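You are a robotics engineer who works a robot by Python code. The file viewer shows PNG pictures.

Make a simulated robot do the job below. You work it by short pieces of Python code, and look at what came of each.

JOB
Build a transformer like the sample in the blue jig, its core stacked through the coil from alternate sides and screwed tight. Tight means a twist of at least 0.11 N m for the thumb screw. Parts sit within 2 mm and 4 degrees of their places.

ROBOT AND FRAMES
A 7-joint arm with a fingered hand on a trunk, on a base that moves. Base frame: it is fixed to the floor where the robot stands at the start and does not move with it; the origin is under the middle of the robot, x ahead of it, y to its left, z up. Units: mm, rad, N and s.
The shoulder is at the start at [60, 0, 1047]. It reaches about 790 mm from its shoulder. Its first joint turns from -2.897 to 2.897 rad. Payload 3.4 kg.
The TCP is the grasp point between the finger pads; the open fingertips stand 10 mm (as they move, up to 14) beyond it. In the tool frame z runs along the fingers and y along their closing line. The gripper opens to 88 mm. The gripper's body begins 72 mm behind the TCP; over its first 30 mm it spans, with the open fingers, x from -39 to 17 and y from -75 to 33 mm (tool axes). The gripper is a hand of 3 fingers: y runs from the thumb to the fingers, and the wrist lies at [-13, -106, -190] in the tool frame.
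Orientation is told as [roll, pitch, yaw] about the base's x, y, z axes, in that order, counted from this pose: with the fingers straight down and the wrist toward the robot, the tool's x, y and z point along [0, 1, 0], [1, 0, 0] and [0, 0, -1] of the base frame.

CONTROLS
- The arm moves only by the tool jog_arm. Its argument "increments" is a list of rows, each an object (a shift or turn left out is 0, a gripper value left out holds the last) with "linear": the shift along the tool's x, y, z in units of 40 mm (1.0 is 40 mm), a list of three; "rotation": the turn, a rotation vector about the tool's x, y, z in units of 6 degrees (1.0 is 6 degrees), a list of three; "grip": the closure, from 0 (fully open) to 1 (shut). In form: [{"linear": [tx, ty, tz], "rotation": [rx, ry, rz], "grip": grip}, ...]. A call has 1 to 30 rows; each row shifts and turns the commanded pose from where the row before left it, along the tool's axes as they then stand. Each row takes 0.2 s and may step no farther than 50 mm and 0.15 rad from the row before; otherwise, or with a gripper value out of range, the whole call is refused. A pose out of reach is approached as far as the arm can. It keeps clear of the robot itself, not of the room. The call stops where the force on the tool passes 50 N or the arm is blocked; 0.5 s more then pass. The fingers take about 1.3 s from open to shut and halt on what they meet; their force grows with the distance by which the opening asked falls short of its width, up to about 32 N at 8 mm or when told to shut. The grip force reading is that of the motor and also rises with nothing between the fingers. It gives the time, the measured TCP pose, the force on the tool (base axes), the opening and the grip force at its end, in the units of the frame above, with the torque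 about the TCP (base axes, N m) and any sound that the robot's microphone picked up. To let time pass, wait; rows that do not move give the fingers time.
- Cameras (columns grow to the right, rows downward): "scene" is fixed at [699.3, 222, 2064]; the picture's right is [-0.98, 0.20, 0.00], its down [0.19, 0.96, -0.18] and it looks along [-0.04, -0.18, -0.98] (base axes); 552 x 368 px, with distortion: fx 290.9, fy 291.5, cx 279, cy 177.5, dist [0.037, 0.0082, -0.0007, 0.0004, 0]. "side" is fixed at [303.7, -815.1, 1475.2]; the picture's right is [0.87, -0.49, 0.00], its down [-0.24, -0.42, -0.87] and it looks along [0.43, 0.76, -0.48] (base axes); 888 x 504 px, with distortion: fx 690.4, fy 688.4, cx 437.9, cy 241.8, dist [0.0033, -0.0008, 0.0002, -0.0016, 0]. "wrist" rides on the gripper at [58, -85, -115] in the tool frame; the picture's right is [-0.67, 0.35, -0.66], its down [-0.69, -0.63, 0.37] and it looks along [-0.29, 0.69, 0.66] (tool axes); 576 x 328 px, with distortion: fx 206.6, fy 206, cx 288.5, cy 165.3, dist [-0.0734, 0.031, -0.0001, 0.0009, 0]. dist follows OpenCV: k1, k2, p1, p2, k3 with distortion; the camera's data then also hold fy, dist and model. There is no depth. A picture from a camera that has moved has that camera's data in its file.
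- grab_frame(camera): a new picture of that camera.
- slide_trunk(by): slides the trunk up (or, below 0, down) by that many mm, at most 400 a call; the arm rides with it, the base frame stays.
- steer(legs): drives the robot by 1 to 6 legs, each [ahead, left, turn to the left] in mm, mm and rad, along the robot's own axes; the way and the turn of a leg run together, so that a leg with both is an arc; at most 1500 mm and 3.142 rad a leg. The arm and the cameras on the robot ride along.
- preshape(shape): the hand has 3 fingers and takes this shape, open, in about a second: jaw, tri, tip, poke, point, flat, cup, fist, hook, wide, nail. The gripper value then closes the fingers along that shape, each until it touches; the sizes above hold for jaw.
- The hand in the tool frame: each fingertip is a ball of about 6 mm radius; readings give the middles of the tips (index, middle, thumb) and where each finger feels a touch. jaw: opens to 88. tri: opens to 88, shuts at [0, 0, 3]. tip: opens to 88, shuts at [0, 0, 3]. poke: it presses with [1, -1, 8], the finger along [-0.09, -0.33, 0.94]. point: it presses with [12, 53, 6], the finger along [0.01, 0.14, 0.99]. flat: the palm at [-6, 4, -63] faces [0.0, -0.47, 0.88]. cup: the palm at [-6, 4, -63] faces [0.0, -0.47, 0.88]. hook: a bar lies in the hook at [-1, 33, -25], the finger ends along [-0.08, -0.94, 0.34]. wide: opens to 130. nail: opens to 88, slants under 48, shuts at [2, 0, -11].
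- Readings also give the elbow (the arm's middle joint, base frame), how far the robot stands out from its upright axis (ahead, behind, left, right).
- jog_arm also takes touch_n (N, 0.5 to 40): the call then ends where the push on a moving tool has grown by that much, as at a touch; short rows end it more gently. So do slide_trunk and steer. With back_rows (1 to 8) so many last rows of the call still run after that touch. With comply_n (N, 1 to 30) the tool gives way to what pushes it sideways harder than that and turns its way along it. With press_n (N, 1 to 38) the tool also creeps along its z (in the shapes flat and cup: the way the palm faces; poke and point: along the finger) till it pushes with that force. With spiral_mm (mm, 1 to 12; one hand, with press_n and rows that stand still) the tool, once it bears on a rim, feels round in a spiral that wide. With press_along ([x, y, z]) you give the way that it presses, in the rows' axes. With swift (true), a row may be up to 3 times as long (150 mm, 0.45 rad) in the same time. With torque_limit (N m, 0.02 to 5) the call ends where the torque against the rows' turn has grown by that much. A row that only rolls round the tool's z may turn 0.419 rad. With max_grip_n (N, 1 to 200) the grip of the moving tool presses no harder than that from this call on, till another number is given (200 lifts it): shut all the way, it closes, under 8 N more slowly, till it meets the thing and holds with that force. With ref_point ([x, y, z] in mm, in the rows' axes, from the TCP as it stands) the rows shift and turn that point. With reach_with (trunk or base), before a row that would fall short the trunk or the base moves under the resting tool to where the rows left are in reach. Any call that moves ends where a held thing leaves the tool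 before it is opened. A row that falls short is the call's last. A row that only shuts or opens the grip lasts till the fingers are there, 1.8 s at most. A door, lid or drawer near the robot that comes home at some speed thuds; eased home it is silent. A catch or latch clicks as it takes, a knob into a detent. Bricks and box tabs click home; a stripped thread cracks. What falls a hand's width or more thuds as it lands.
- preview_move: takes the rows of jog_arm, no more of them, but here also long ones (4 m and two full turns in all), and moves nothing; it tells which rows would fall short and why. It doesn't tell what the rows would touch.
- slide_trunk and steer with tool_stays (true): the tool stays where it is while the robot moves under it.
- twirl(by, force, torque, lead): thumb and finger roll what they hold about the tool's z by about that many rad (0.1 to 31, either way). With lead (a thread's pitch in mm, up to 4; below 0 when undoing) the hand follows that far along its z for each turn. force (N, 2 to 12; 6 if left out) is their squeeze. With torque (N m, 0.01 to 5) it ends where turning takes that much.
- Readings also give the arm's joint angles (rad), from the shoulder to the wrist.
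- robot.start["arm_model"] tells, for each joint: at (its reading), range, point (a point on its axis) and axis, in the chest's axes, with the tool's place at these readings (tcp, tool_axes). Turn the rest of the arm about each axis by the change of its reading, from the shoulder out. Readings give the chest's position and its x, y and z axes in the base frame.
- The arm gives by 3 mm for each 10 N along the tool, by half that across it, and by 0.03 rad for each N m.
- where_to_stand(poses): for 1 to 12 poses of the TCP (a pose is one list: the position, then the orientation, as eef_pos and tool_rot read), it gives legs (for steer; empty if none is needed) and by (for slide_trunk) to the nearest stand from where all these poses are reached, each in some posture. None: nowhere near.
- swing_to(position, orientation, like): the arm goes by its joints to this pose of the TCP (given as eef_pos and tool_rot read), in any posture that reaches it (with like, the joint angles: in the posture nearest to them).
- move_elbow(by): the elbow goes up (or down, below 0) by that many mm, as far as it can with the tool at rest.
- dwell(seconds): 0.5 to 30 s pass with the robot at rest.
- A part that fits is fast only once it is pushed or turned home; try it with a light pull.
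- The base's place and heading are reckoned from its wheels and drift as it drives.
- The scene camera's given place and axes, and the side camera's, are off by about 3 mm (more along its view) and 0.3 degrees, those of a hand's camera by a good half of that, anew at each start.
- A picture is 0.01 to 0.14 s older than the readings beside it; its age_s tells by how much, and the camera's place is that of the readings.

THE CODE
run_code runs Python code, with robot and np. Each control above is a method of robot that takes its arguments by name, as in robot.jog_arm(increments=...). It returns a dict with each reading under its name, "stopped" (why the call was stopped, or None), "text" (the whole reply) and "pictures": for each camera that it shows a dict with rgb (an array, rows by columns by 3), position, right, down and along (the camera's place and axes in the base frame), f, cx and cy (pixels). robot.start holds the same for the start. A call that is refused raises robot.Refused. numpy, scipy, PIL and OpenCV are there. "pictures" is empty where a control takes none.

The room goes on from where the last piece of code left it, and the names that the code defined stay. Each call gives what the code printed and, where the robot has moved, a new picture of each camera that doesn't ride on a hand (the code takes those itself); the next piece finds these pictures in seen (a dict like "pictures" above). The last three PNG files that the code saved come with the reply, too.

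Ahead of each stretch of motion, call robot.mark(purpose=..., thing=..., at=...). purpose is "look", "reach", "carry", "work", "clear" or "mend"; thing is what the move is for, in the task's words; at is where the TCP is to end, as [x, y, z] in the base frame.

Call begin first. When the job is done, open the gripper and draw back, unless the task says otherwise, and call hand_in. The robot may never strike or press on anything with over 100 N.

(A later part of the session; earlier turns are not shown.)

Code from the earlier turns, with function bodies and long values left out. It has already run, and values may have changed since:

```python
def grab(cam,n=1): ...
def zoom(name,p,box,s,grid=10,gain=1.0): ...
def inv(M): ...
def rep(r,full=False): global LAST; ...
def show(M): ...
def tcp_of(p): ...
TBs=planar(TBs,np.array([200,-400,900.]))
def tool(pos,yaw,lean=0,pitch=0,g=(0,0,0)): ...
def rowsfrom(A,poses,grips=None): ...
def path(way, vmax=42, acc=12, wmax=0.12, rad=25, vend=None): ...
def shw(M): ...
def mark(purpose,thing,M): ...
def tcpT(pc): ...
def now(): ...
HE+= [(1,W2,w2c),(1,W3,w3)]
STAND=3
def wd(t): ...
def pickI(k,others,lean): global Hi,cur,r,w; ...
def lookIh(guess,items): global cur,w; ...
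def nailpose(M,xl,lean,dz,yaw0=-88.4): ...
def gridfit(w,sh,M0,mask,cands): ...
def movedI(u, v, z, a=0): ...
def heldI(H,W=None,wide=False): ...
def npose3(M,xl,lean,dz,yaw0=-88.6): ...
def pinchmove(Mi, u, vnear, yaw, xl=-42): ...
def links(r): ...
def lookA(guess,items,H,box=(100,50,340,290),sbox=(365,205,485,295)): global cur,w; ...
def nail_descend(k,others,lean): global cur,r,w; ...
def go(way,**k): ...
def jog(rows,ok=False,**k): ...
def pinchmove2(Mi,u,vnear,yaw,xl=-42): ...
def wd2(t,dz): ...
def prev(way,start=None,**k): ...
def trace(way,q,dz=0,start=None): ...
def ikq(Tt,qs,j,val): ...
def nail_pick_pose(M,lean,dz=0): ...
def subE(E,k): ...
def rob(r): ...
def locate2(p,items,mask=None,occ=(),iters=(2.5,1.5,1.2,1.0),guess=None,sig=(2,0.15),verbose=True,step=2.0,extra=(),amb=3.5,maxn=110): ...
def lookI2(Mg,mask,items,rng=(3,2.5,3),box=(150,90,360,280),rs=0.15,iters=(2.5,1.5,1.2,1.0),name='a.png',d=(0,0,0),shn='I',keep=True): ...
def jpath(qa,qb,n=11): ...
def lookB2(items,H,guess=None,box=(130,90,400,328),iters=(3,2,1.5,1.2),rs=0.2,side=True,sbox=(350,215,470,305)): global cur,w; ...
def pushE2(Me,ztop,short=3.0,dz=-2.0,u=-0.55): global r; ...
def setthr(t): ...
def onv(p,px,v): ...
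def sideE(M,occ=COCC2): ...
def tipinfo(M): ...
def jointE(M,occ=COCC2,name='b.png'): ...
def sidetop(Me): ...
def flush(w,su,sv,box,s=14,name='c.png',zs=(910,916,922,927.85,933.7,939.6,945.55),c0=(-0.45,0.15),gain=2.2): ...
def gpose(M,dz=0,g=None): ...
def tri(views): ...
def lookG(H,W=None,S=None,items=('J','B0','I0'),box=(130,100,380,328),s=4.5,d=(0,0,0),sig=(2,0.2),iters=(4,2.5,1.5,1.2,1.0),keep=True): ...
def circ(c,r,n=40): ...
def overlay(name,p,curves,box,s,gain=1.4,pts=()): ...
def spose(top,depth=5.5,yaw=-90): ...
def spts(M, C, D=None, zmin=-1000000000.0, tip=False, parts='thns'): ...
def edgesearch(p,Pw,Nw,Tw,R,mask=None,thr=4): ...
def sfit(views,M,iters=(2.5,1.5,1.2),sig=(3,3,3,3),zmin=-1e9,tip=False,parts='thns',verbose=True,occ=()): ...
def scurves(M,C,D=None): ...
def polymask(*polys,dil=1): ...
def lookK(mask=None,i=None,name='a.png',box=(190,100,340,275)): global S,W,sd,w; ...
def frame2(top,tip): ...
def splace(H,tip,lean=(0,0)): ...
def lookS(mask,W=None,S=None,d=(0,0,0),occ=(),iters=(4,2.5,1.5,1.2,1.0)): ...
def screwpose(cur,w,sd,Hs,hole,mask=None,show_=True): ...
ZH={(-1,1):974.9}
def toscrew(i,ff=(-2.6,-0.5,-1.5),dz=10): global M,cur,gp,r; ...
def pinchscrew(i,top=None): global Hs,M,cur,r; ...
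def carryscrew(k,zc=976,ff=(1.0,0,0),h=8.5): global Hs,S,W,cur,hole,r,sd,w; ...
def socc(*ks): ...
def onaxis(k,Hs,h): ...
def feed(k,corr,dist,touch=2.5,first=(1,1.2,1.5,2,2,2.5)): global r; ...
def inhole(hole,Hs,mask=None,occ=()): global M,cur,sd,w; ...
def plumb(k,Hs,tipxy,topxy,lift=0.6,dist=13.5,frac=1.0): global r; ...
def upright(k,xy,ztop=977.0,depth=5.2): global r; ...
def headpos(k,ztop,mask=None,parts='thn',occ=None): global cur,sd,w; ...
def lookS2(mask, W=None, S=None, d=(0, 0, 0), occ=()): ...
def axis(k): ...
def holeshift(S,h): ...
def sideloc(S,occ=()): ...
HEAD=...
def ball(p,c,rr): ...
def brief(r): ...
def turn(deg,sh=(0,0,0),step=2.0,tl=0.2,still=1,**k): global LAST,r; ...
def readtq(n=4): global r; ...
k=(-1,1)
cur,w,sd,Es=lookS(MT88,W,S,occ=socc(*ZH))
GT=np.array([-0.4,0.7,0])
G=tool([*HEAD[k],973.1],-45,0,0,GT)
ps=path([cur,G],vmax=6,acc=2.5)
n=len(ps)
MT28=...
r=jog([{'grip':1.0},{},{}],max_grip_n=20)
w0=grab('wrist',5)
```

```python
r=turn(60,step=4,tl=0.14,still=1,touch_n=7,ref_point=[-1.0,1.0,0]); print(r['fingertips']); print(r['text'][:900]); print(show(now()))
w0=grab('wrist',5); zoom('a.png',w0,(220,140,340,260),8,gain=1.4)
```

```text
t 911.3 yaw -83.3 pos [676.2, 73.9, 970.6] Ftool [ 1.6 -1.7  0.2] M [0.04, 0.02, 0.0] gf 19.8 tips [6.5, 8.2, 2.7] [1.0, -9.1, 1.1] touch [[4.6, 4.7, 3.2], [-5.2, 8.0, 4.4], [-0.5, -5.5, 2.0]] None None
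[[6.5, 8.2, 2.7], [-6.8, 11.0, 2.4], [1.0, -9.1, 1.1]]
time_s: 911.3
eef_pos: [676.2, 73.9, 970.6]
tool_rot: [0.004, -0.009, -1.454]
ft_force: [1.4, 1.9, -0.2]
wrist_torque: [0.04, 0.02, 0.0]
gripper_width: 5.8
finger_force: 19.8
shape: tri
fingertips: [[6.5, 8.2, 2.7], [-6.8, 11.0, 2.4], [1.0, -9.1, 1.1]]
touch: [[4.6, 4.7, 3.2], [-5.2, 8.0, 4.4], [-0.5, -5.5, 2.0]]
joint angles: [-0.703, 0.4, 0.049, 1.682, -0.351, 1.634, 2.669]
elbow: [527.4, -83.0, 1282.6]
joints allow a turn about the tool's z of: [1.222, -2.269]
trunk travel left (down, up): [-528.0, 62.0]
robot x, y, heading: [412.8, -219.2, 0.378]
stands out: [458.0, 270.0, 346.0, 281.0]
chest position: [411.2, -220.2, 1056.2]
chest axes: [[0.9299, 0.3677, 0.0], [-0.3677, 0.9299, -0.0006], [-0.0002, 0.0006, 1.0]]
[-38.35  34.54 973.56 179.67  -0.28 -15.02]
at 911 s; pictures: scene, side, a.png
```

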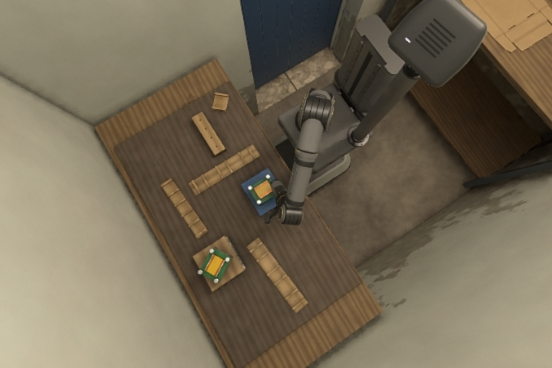

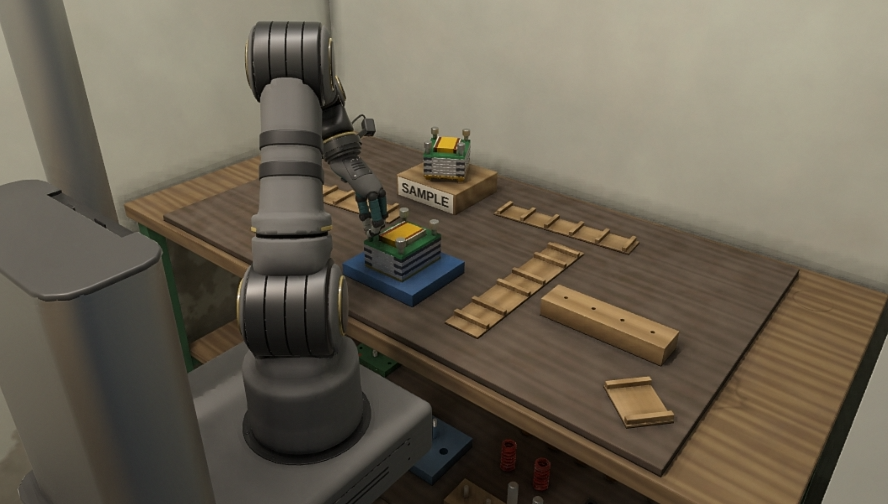

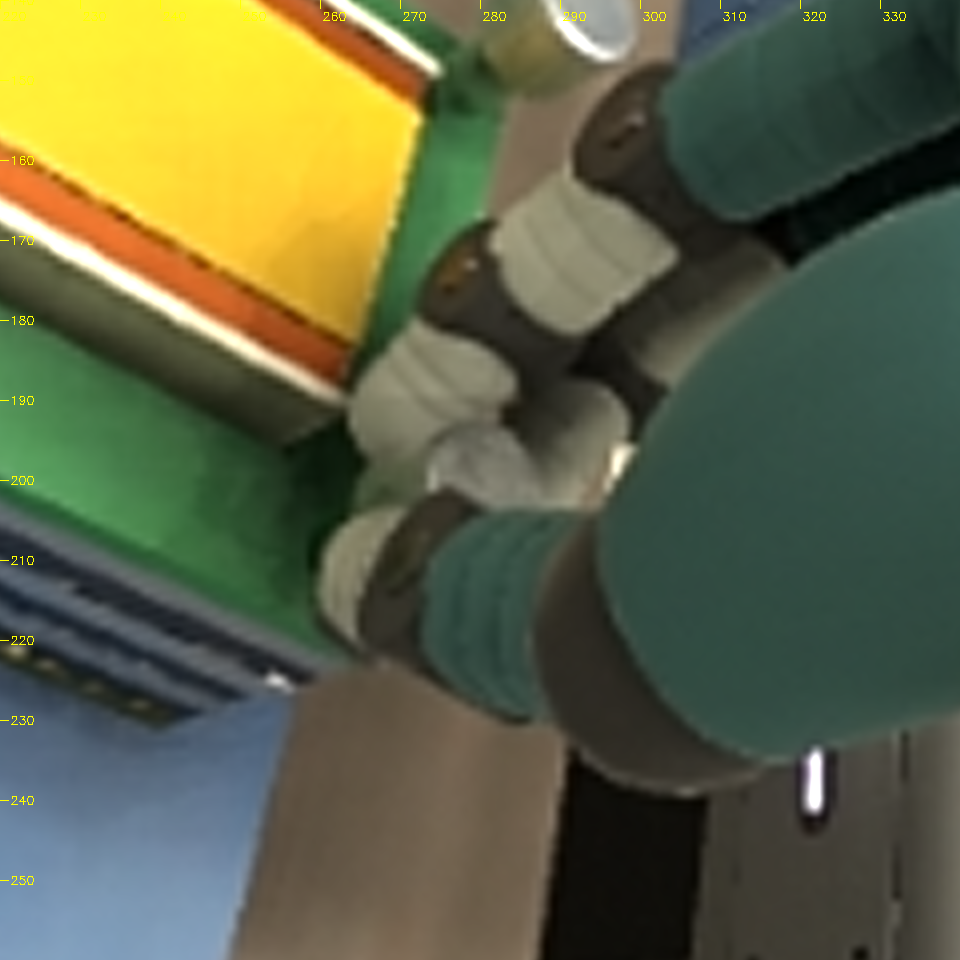

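```python
REF=[-1.0,1.0,0]
def ease(deg,vmax,acc):
    n=1
    while True:
        v=np.minimum(np.minimum(acc*(np.arange(n)+0.8),acc*(np.arange(n)[::-1]+0.8)),vmax)
        if v.sum()>=abs(deg): return v*deg/v.sum()
        n+=1
def back(deg,sh=(0,0,0),g=0.70):
    global r
    v=ease(-deg,11,4); rows=[{'grip':g}]+[{'rotation':[0,0,float(a)/6]} for a in v]
    if np.any(sh): rows[-1]['linear']=[float(x)/40 for x in sh]
    r=robot.jog_arm(increments=rows,ref_point=REF,touch_n=6); rep(r); return r
for d in (30,-90):
    print(robot.preview_move(increments=[{'rotation':[0,0,d/6]}])['text'][:300])
mark('work','thumb screw',cur)
back(80); print(show(now()))
M=headpos(k,975.1,MT28,parts='th')
```

```text
every row is in reach
fingertips at the last pose, as now bent (base frame): [[679.0, 65.0, 969.0], [665.0, 67.0, 969.0], [680.0, 82.0, 970.0]]
every row is in reach
fingertips at the last pose, as now bent (base frame): [[682.0, 82.0, 969.0], [688.0, 68.0, 969.0], [667.0, 74.0, 970.0]]
t 914.7 pos [675.1, 74.0, 971.0] rot [-0.009, -0.009, -0.059] F [-0.6, -0.5, -0.6] M [0.02, -0.01, 0.01] w 25.8 gf 0.2 stop None
   joints allow a turn about the tool's z of [2.618, -0.873]
[-39.36  34.55 973.28 179.64   0.58  65.03]
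locate2 [(151, 0.1), (41, 0.39)] bias [0.02 0.  ] dpos [-0.02 -1.01  0.09] drot [ 0.04  0.02 -0.02]
tcp [-39.45  33.6  973.28  -0.55  -0.32 -24.99]
 sfit {'h': (7, 0.13), 't': (15, 0.18)} sfit {'h': (13, 0.11), 't': (17, -0.27)} sd [0.15 0.18 0.24 0.49 0.54]
head [-40.55  32.81 975.28  -0.06  -0.23  -0.  ] in tool [-1.2  -0.65 -1.98]
at 915 s; pictures: scene, side, a.png, b.png
```

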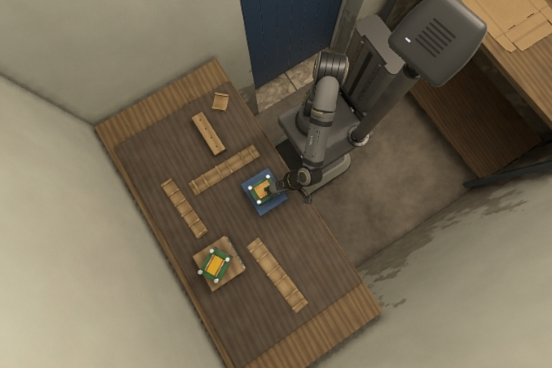

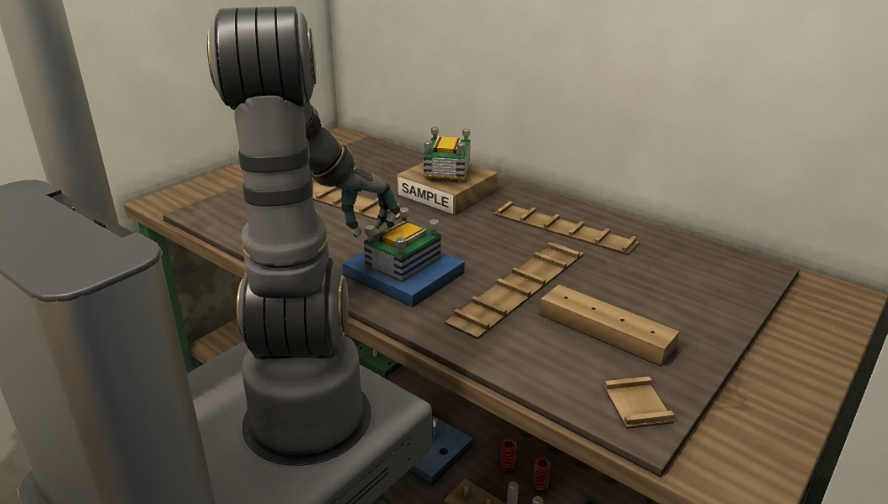

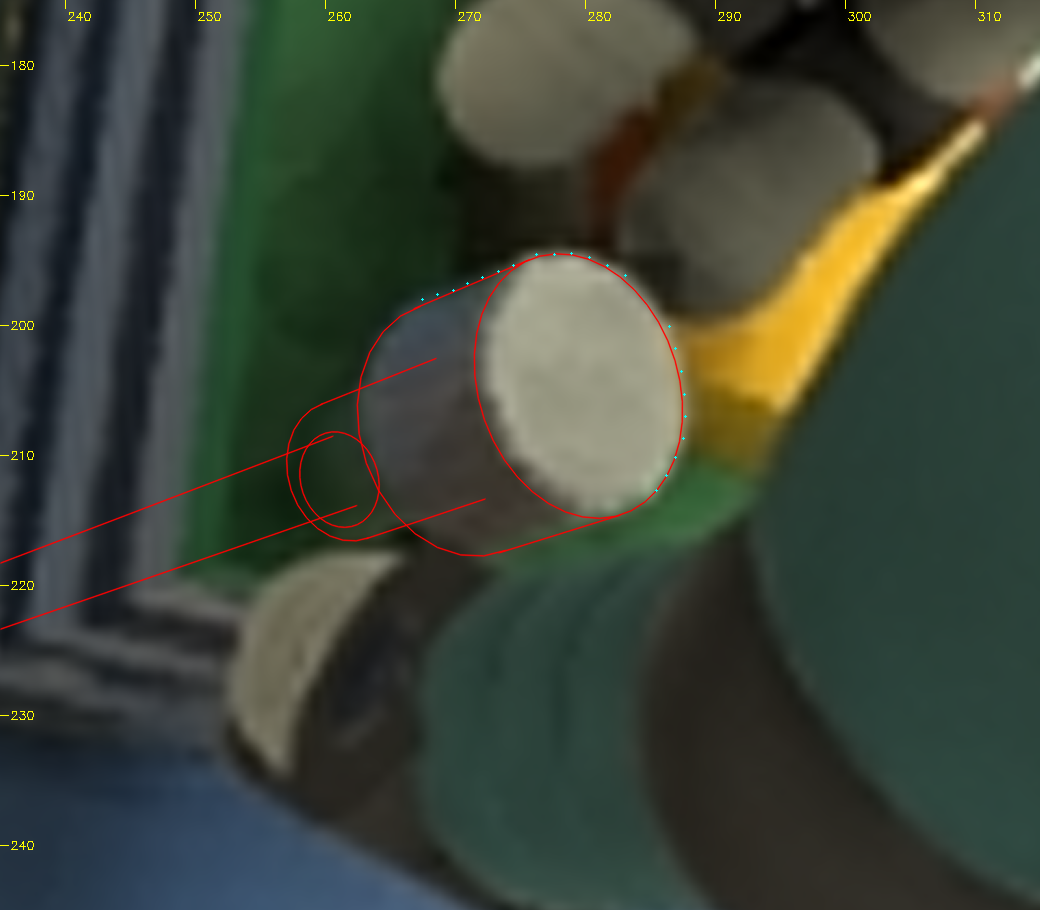

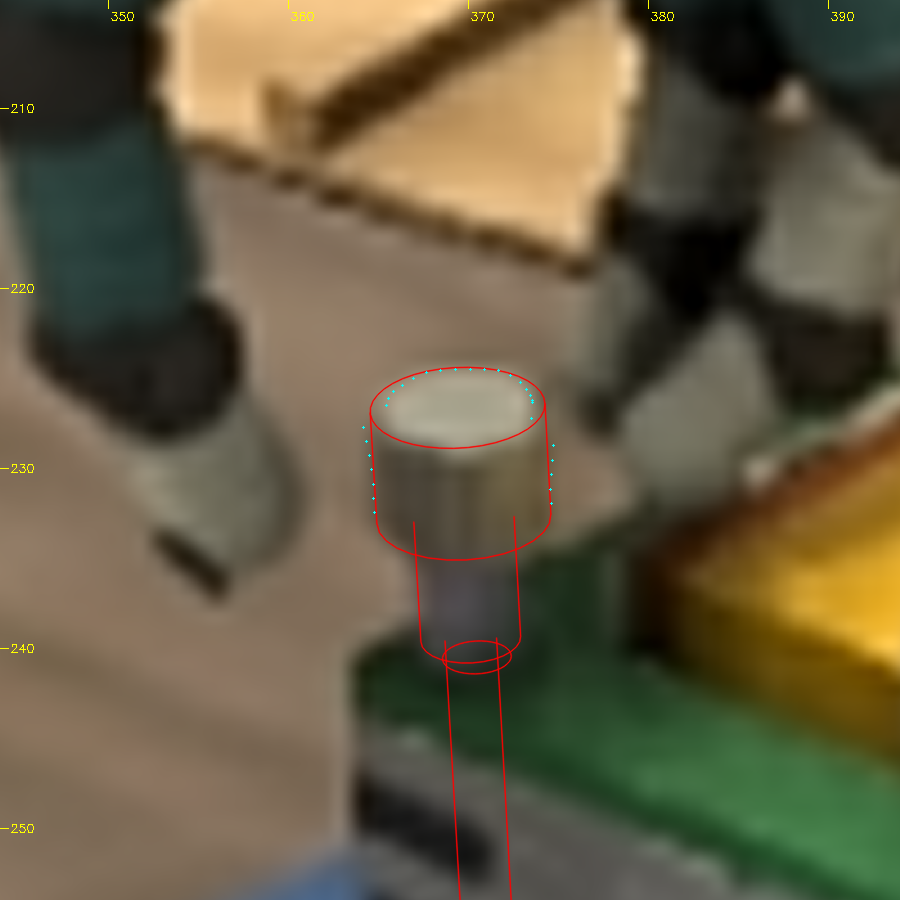

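```python
def stroke(deg,sh=(0,0,0),tl=0.14,step=4,gn=20,dz=0.0):
    global r
    n=int(round(deg/step)); assert n<=27
    rows=[{'linear':[float(x)/40 for x in sh],'grip':0.78}] if np.any(sh) else []
    r=robot.jog_arm(increments=rows+[{'grip':1.0}],max_grip_n=gn); brief(r)
    F=np.linalg.norm(r['ft_force'][:2])
    if F>6: print('side force',F); return r
    r=robot.jog_arm(increments=[{'rotation':[0,0,deg/n/6],'linear':[0,0,dz/n/40]}]*n+[{}],torque_limit=tl,touch_n=7,ref_point=REF); rep(r); brief(r); print(r['fingertips']); return r
stroke(100,sh=(-0.5,-1.2,0),dz=0.3); print(show(now()))
w0=grab('wrist',5); zoom('a.png',w0,(220,140,340,260),8,gain=1.4)
```

```text
t 916.0 yaw -3.5 pos [672.6, 74.5, 972.3] Ftool [ 1.6  1.2 -0.2] M [0.01, -0.05, -0.01] gf 14.4 tips [7.8, 7.4, 3.7] [-0.5, -9.9, 2.2] touch [[4.6, 4.2, 3.8], [-6.0, 8.2, 3.1], [0.3, -5.9, 1.8]] None None
t 921.4 pos [676.8, 74.5, 970.4] rot [0.009, -0.004, -1.8] F [5.7, 1.6, 0.1] M [-0.01, -0.04, 0.04] w 5.2 gf 20.2 stop None
   touch [[5.6, 4.6, 3.1], [-6.7, 7.2, 3.0], [-1.2, -4.3, 1.5]]
   joints allow a turn about the tool's z of [0.873, -2.618]
t 921.4 yaw -103.1 pos [676.8, 74.5, 970.4] Ftool [ 5.2 -2.9 -0.1] M [-0.01, -0.04, 0.04] gf 20.2 tips [7.8, 5.1, 2.9] [0.5, -8.7, 2.6] touch [[5.6, 4.6, 3.1], [-6.7, 7.2, 3.0], [-1.2, -4.3, 1.5]] None None
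[[7.8, 5.1, 2.9], [-8.9, 10.2, 3.6], [0.5, -8.7, 2.6]]
[-36.42  31.65 973.81 179.95  -0.61 -34.76]
at 921 s; pictures: scene, side, a.png
```

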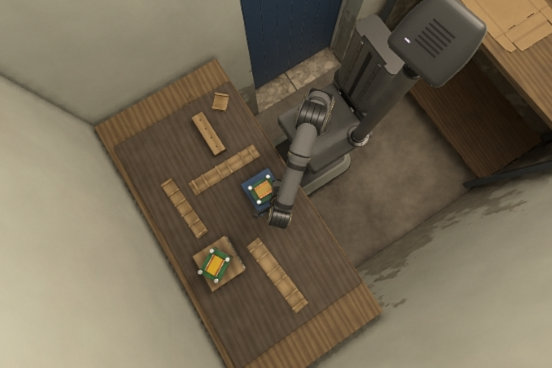

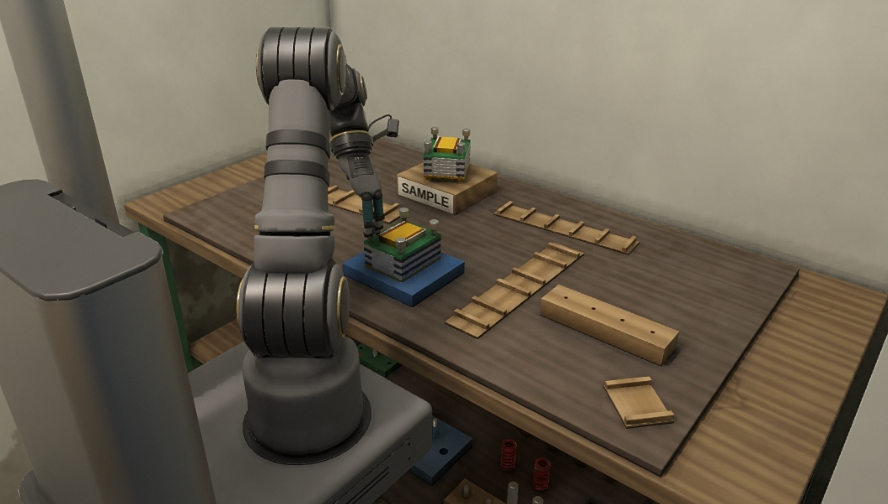

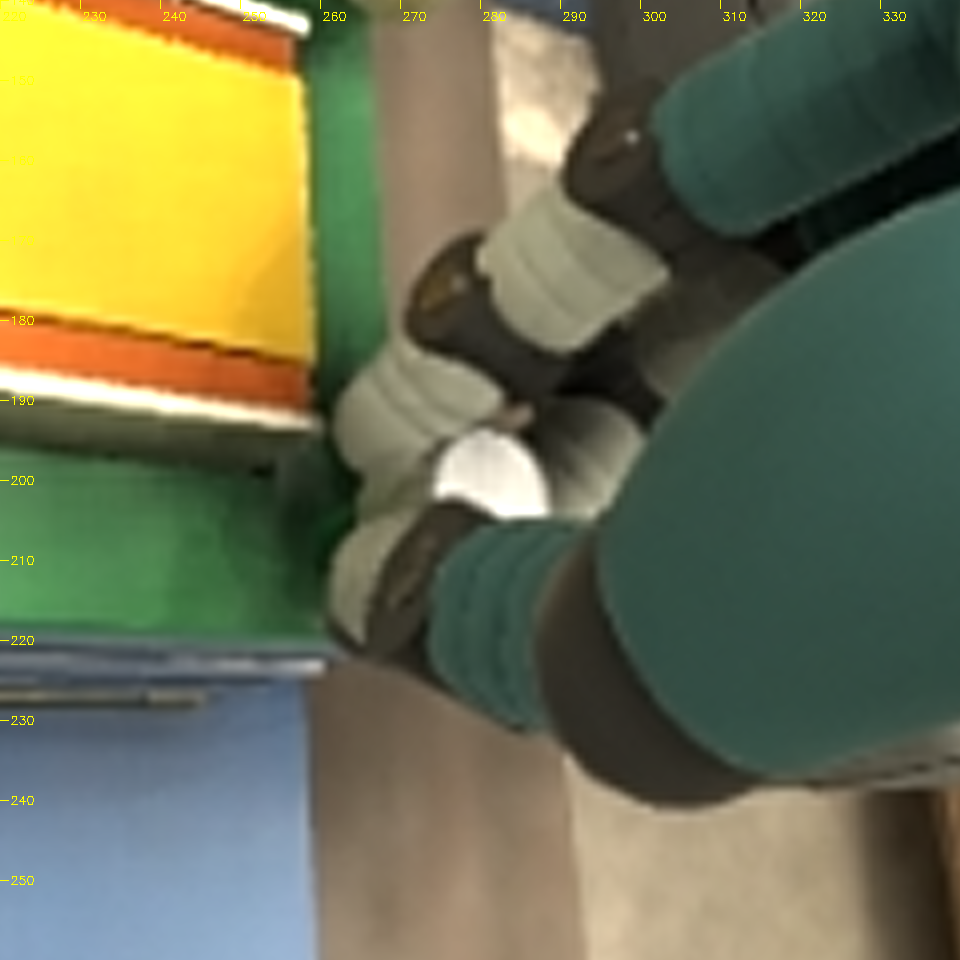

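```python
back(95); print(show(now()))
M=headpos(k,974.8,MT28,parts='th')
```

```text
t 926.0 pos [672.6, 73.6, 972.0] rot [-0.001, -0.008, -0.145] F [0.2, -0.2, -0.1] M [0.01, -0.01, -0.02] w 25.9 gf 0.0 stop None
   joints allow a turn about the tool's z of [2.618, -0.873]
[-41.18  31.9  972.61 179.68   0.17  60.01]
locate2 [(122, 0.17), (59, 0.31)] bias [-0.  0.] dpos [0.25 0.68 0.99] drot [ 0.12  0.03 -0.02]
tcp [-41.01  32.8  973.39  -0.08  -0.24 -30.01]
 sfit {'h': (10, 0.09), 't': (15, 0.15)} sfit {'h': (13, 0.12), 't': (17, -0.25)} sd [0.1  0.15 0.19 0.5  0.48]
head [-40.34  32.51 974.87   0.07  -0.07   0.  ] in tool [ 0.08  0.73 -1.48]
at 926 s; pictures: scene, side, a.png, b.png
```

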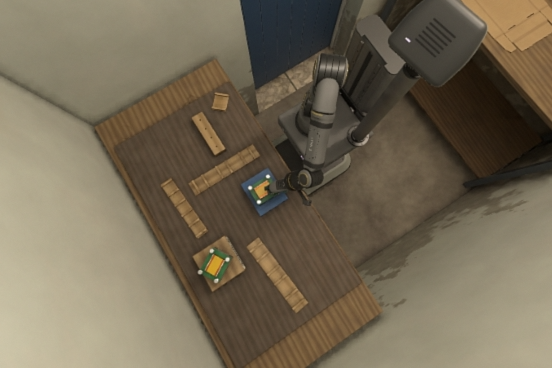

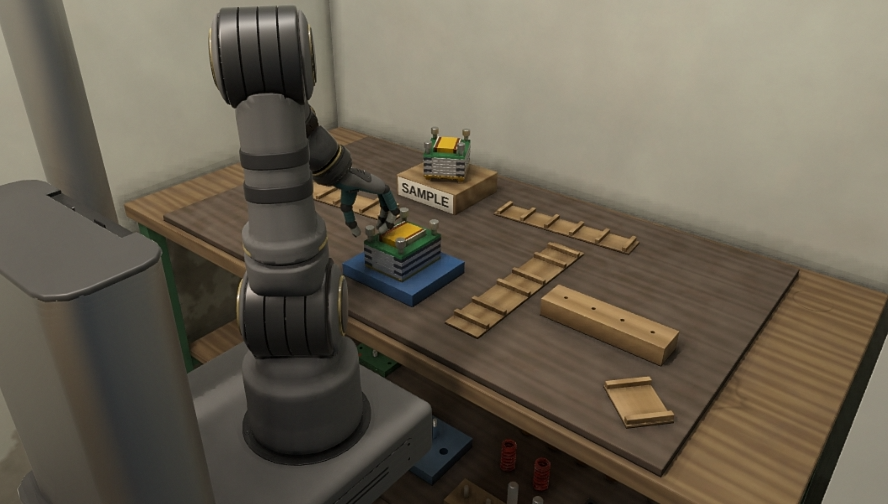

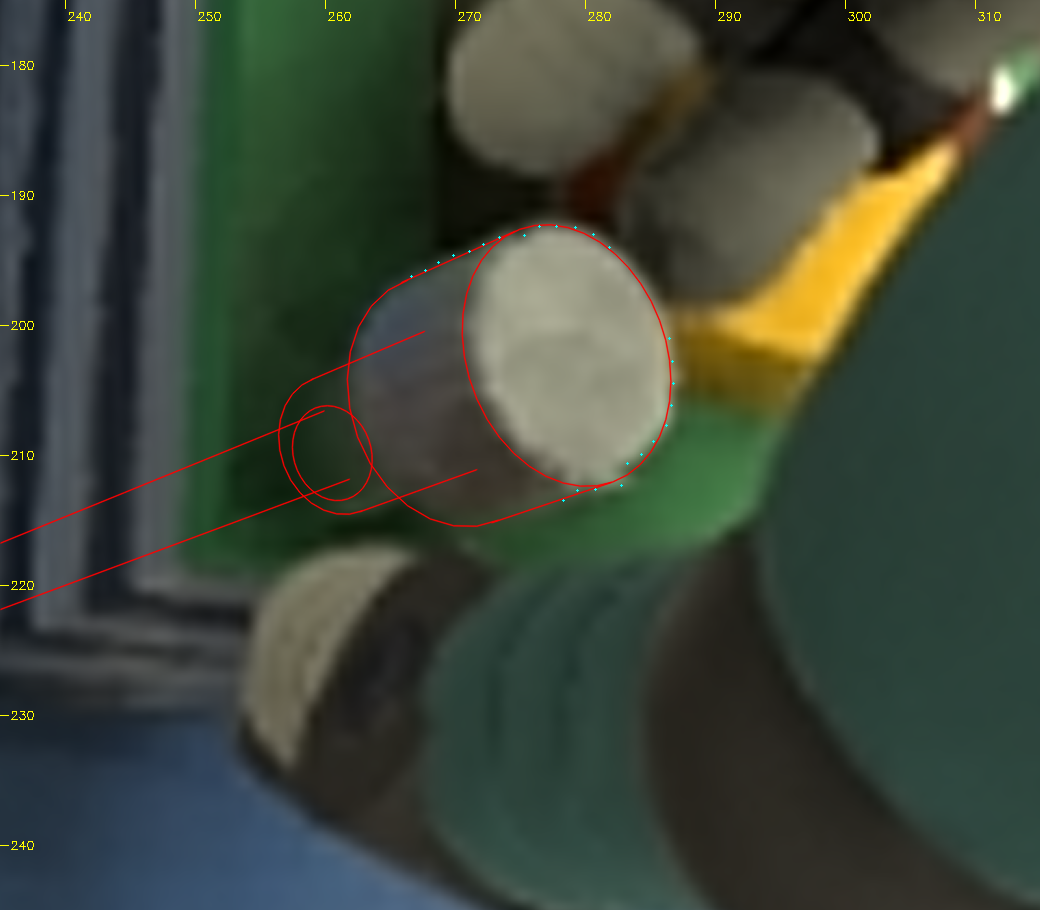

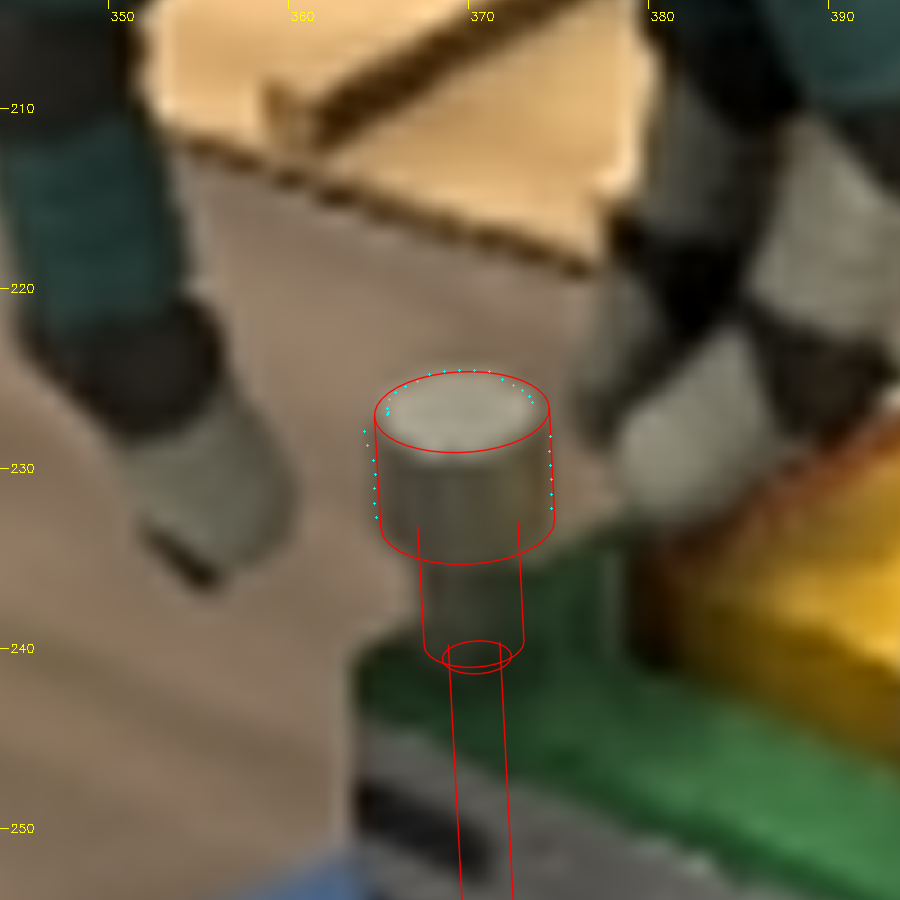

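```python
REF=[-0.3,0.7,0]
stroke(92,sh=(0.3,0,0.6),dz=0.25); print(show(now()))
w0=grab('wrist',5); zoom('a.png',w0,(220,140,340,260),8,gain=1.4)
```

```text
t 927.9 yaw -8.3 pos [672.7, 74.1, 971.7] Ftool [ 1.8 -2.5 -0.5] M [0.0, -0.04, 0.02] gf 19.8 tips [6.2, 9.2, 2.1] [0.6, -8.6, 1.0] touch [[4.0, 6.3, 2.0], [-5.9, 7.7, 3.5], [0.2, -5.9, 1.2]] None None
t 932.0 pos [675.9, 74.4, 972.6] rot [0.003, -0.013, -1.28] F [1.4, 2.3, -0.4] M [-0.08, 0.03, 0.01] w 10.5 gf 19.7 stop stopped in row 18: the force on the tool changed by as much as was asked; the commanded pose now lies on the row's line, as far along as the tool got
   touch [[3.8, 6.2, 2.2], [-3.7, 8.6, 5.1], [-1.6, -5.3, 0.9]]
   joints allow a turn about the tool's z of [1.396, -2.094]
   stopped in row 18 the force on the tool changed by as much as was asked; the commanded pose now lies on the row's line, as far along as the tool got
t 932.0 yaw -73.3 pos [675.9, 74.4, 972.6] Ftool [ 2.  -1.8  0.4] M [-0.08, 0.03, 0.01] gf 19.7 tips [6.7, 8.2, 2.5] [0.0, -8.6, 1.5] touch [[3.8, 6.2, 2.2], [-3.7, 8.6, 5.1], [-1.6, -5.3, 0.9]] stopped in row 18: the force on the tool changed by as much as was asked; the commanded pose now lies on the row's line, as far along as the tool got None
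[[6.7, 8.2, 2.5], [-7.1, 10.4, 3.1], [0.0, -8.6, 1.5]]
[-37.95  34.42 973.02 179.52  -0.23  -5.1 ]
at 932 s; pictures: scene, side, a.png
```

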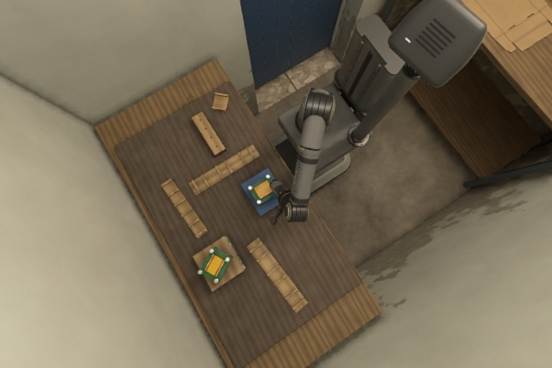

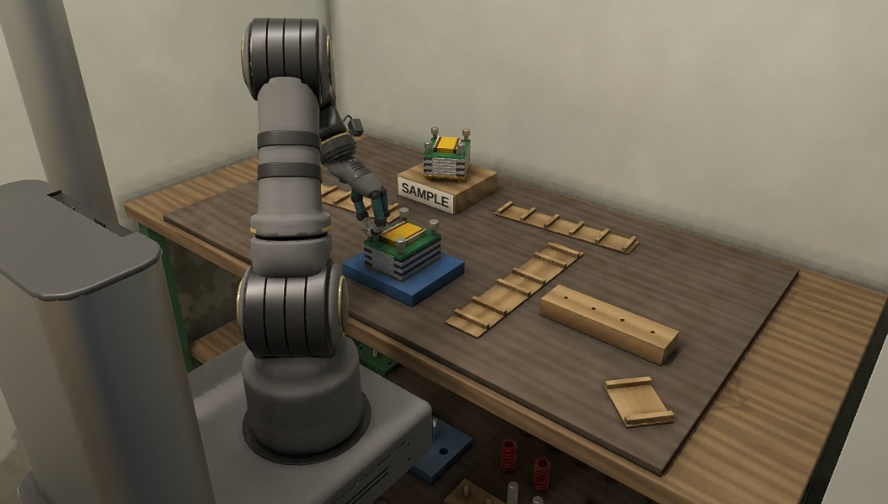

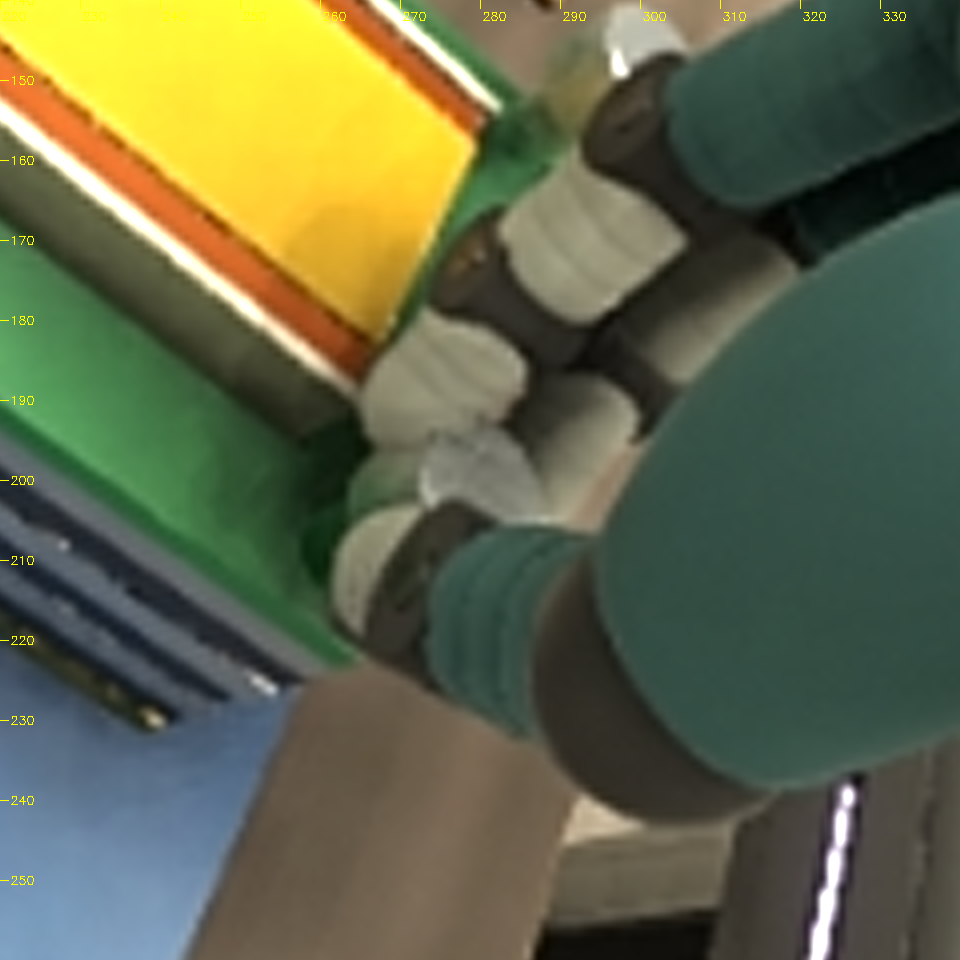

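```python
r=turn(30,step=3.5,tl=0.14,still=1,touch_n=8,ref_point=REF); print(r['fingertips']); print(show(now()))
```

```text
t 934.2 yaw -102.9 pos [675.1, 74.5, 971.7] Ftool [ 3.1  0.8 -0.1] M [-0.03, 0.03, 0.05] gf 19.5 tips [6.7, 8.2, 2.5] [0.0, -8.6, 1.5] touch [[4.1, 5.7, 2.1], [-3.8, 8.9, 5.2], [-1.0, -4.4, 1.4]] None None
[[6.7, 8.2, 2.5], [-5.5, 11.8, 2.3], [0.0, -8.6, 1.5]]
[-37.36  34.11 973.51 179.53  -0.52 -34.57]
at 934 s; pictures: scene, side
```

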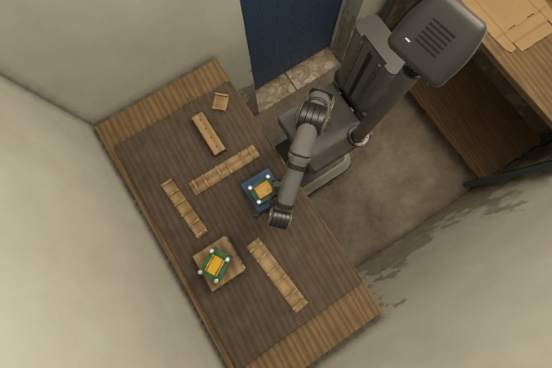

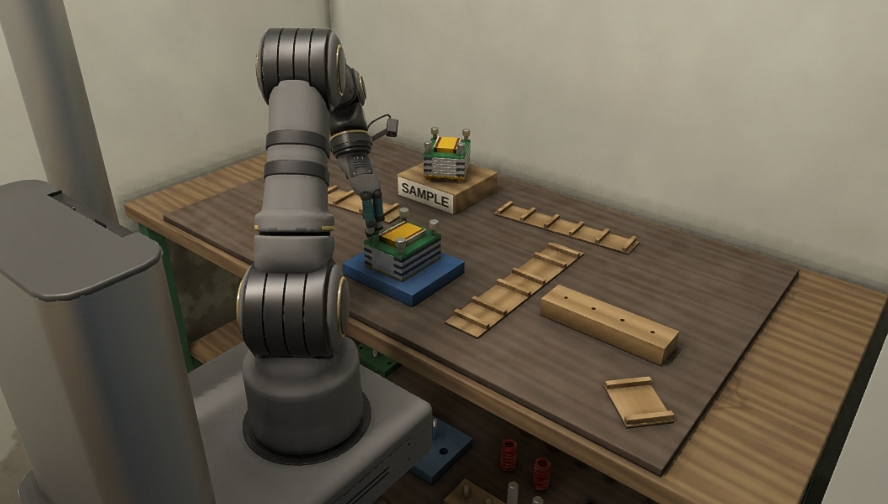

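```python
back(85); print(show(now()))
M=headpos(k,974.6,MT28,parts='th')
```

```text
t 937.8 pos [675.2, 75.3, 972.6] rot [-0.001, -0.012, -0.321] F [0.1, -0.1, 0.5] M [-0.02, -0.01, 0.01] w 26.4 gf 0.0 stop None
   joints allow a turn about the tool's z of [2.443, -1.047]
[-39.05  33.11 975.54 179.41   0.22  49.88]
locate2 [(123, 0.15), (62, 0.39)] bias [0.02 0.  ] dpos [-0.14 -0.17 -1.36] drot [ 0.15  0.07 -0.04]
tcp [-39.4   33.22 973.88  -0.15  -0.44 -40.16]
 sfit {'h': (7, 0.33), 't': (17, 0.19)} sfit {'h': (13, 0.1), 't': (19, -0.29)} sd [0.11 0.16 0.21 0.5  0.54]
head [-40.52  32.41 974.85   0.08  -0.23  -0.  ] in tool [-1.34 -0.33 -0.97]
at 938 s; pictures: scene, side, a.png, b.png
```

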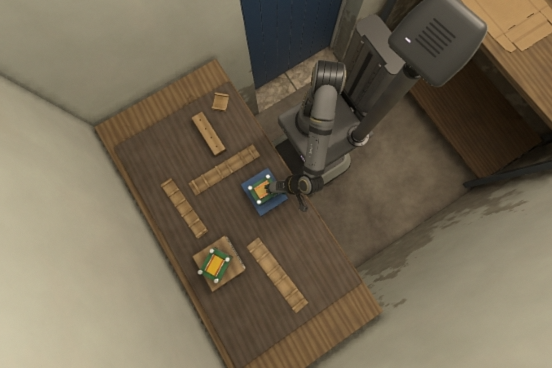

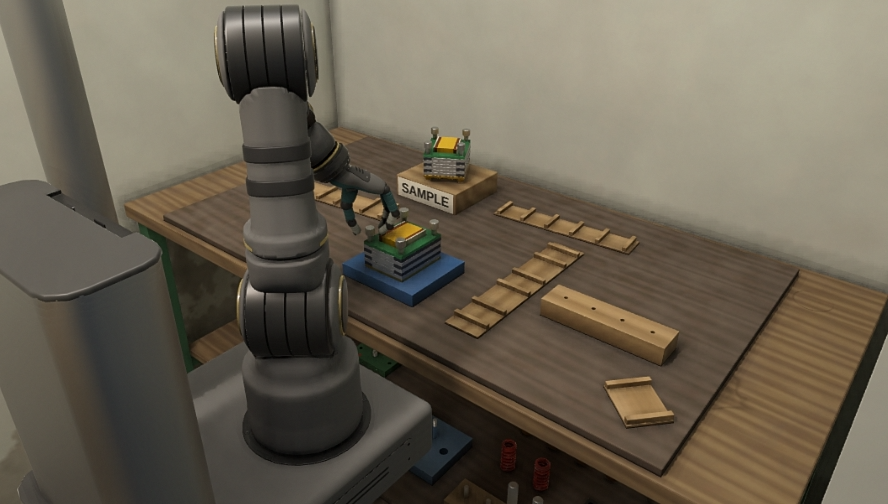

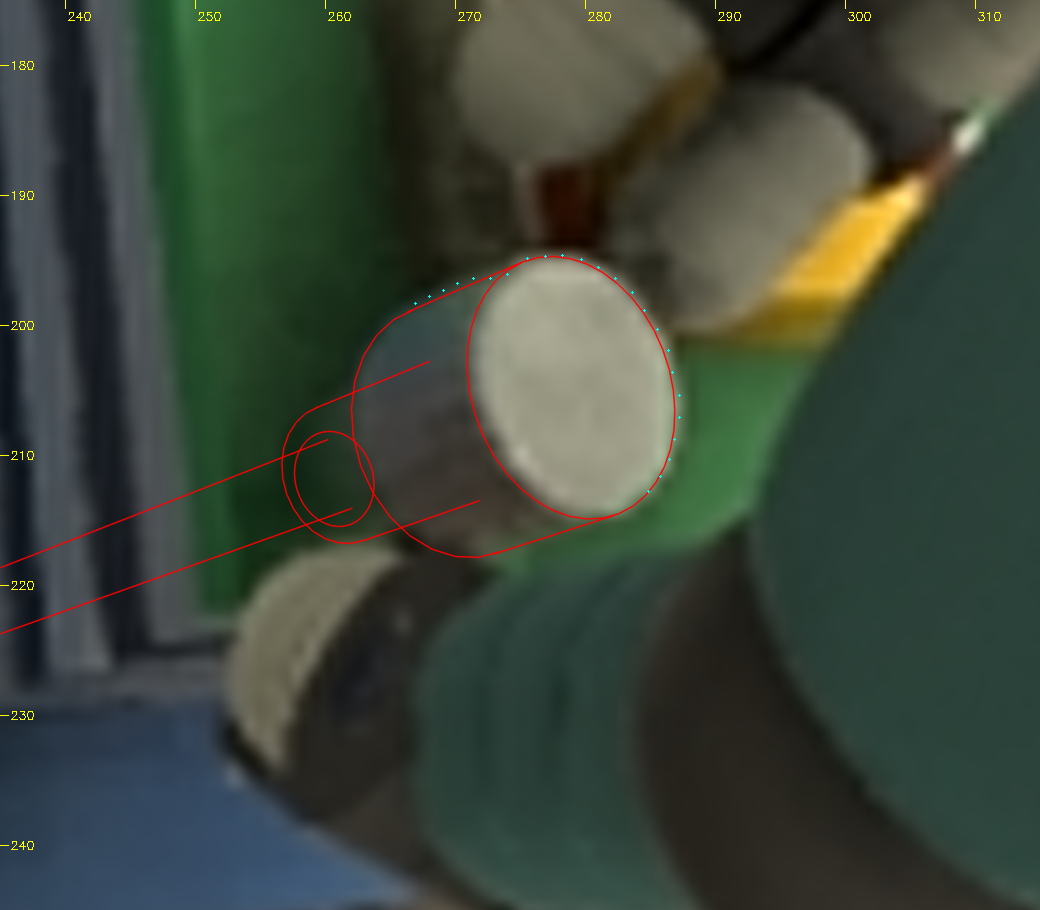

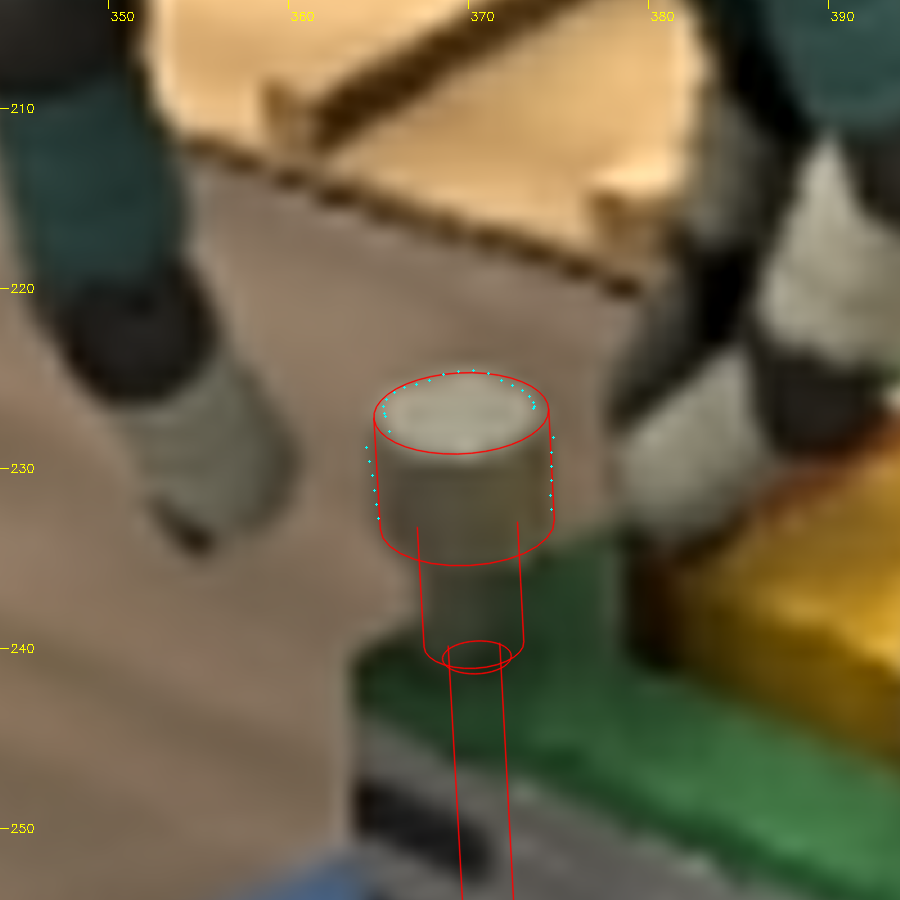

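```python
stroke(80,sh=(-1.0,-1.0,1.0),dz=0.2,gn=26,step=3,tl=0.15); print(show(now()))
w0=grab('wrist',2); zoom('a.png',w0,(220,140,340,260),8,gain=1.4)
```

```text
t 939.6 yaw -18.1 pos [673.3, 74.1, 969.9] Ftool [2.  0.2 0.9] M [0.01, 0.0, 0.03] gf 18.3 tips [7.9, 6.5, 2.8] [1.5, -8.8, 1.7] touch [[5.1, 5.4, 3.0], [-5.3, 7.5, 2.9], [0.2, -6.4, 1.8]] None None
t 945.4 pos [673.6, 75.7, 970.9] rot [0.009, -0.011, -1.711] F [-0.6, 2.2, -0.6] M [-0.03, 0.02, 0.05] w 2.8 gf 25.8 stop None
   touch [[7.9, 5.2, 3.3], [-2.7, 7.9, 4.2], [2.7, -3.7, 1.5]]
   joints allow a turn about the tool's z of [1.047, -2.443]
t 945.4 yaw -98.0 pos [673.6, 75.7, 970.9] Ftool [-0.9 -2.1  0.6] M [-0.03, 0.02, 0.05] gf 25.8 tips [11.2, 6.1, 2.7] [4.5, -7.1, 1.4] touch [[7.9, 5.2, 3.3], [-2.7, 7.9, 4.2], [2.7, -3.7, 1.5]] None None
[[11.2, 6.1, 2.7], [-6.6, 9.8, 4.3], [4.5, -7.1, 1.4]]
[-40.21  36.44 971.09 179.56  -0.54 -29.76]
at 945 s; pictures: scene, side, a.png
```

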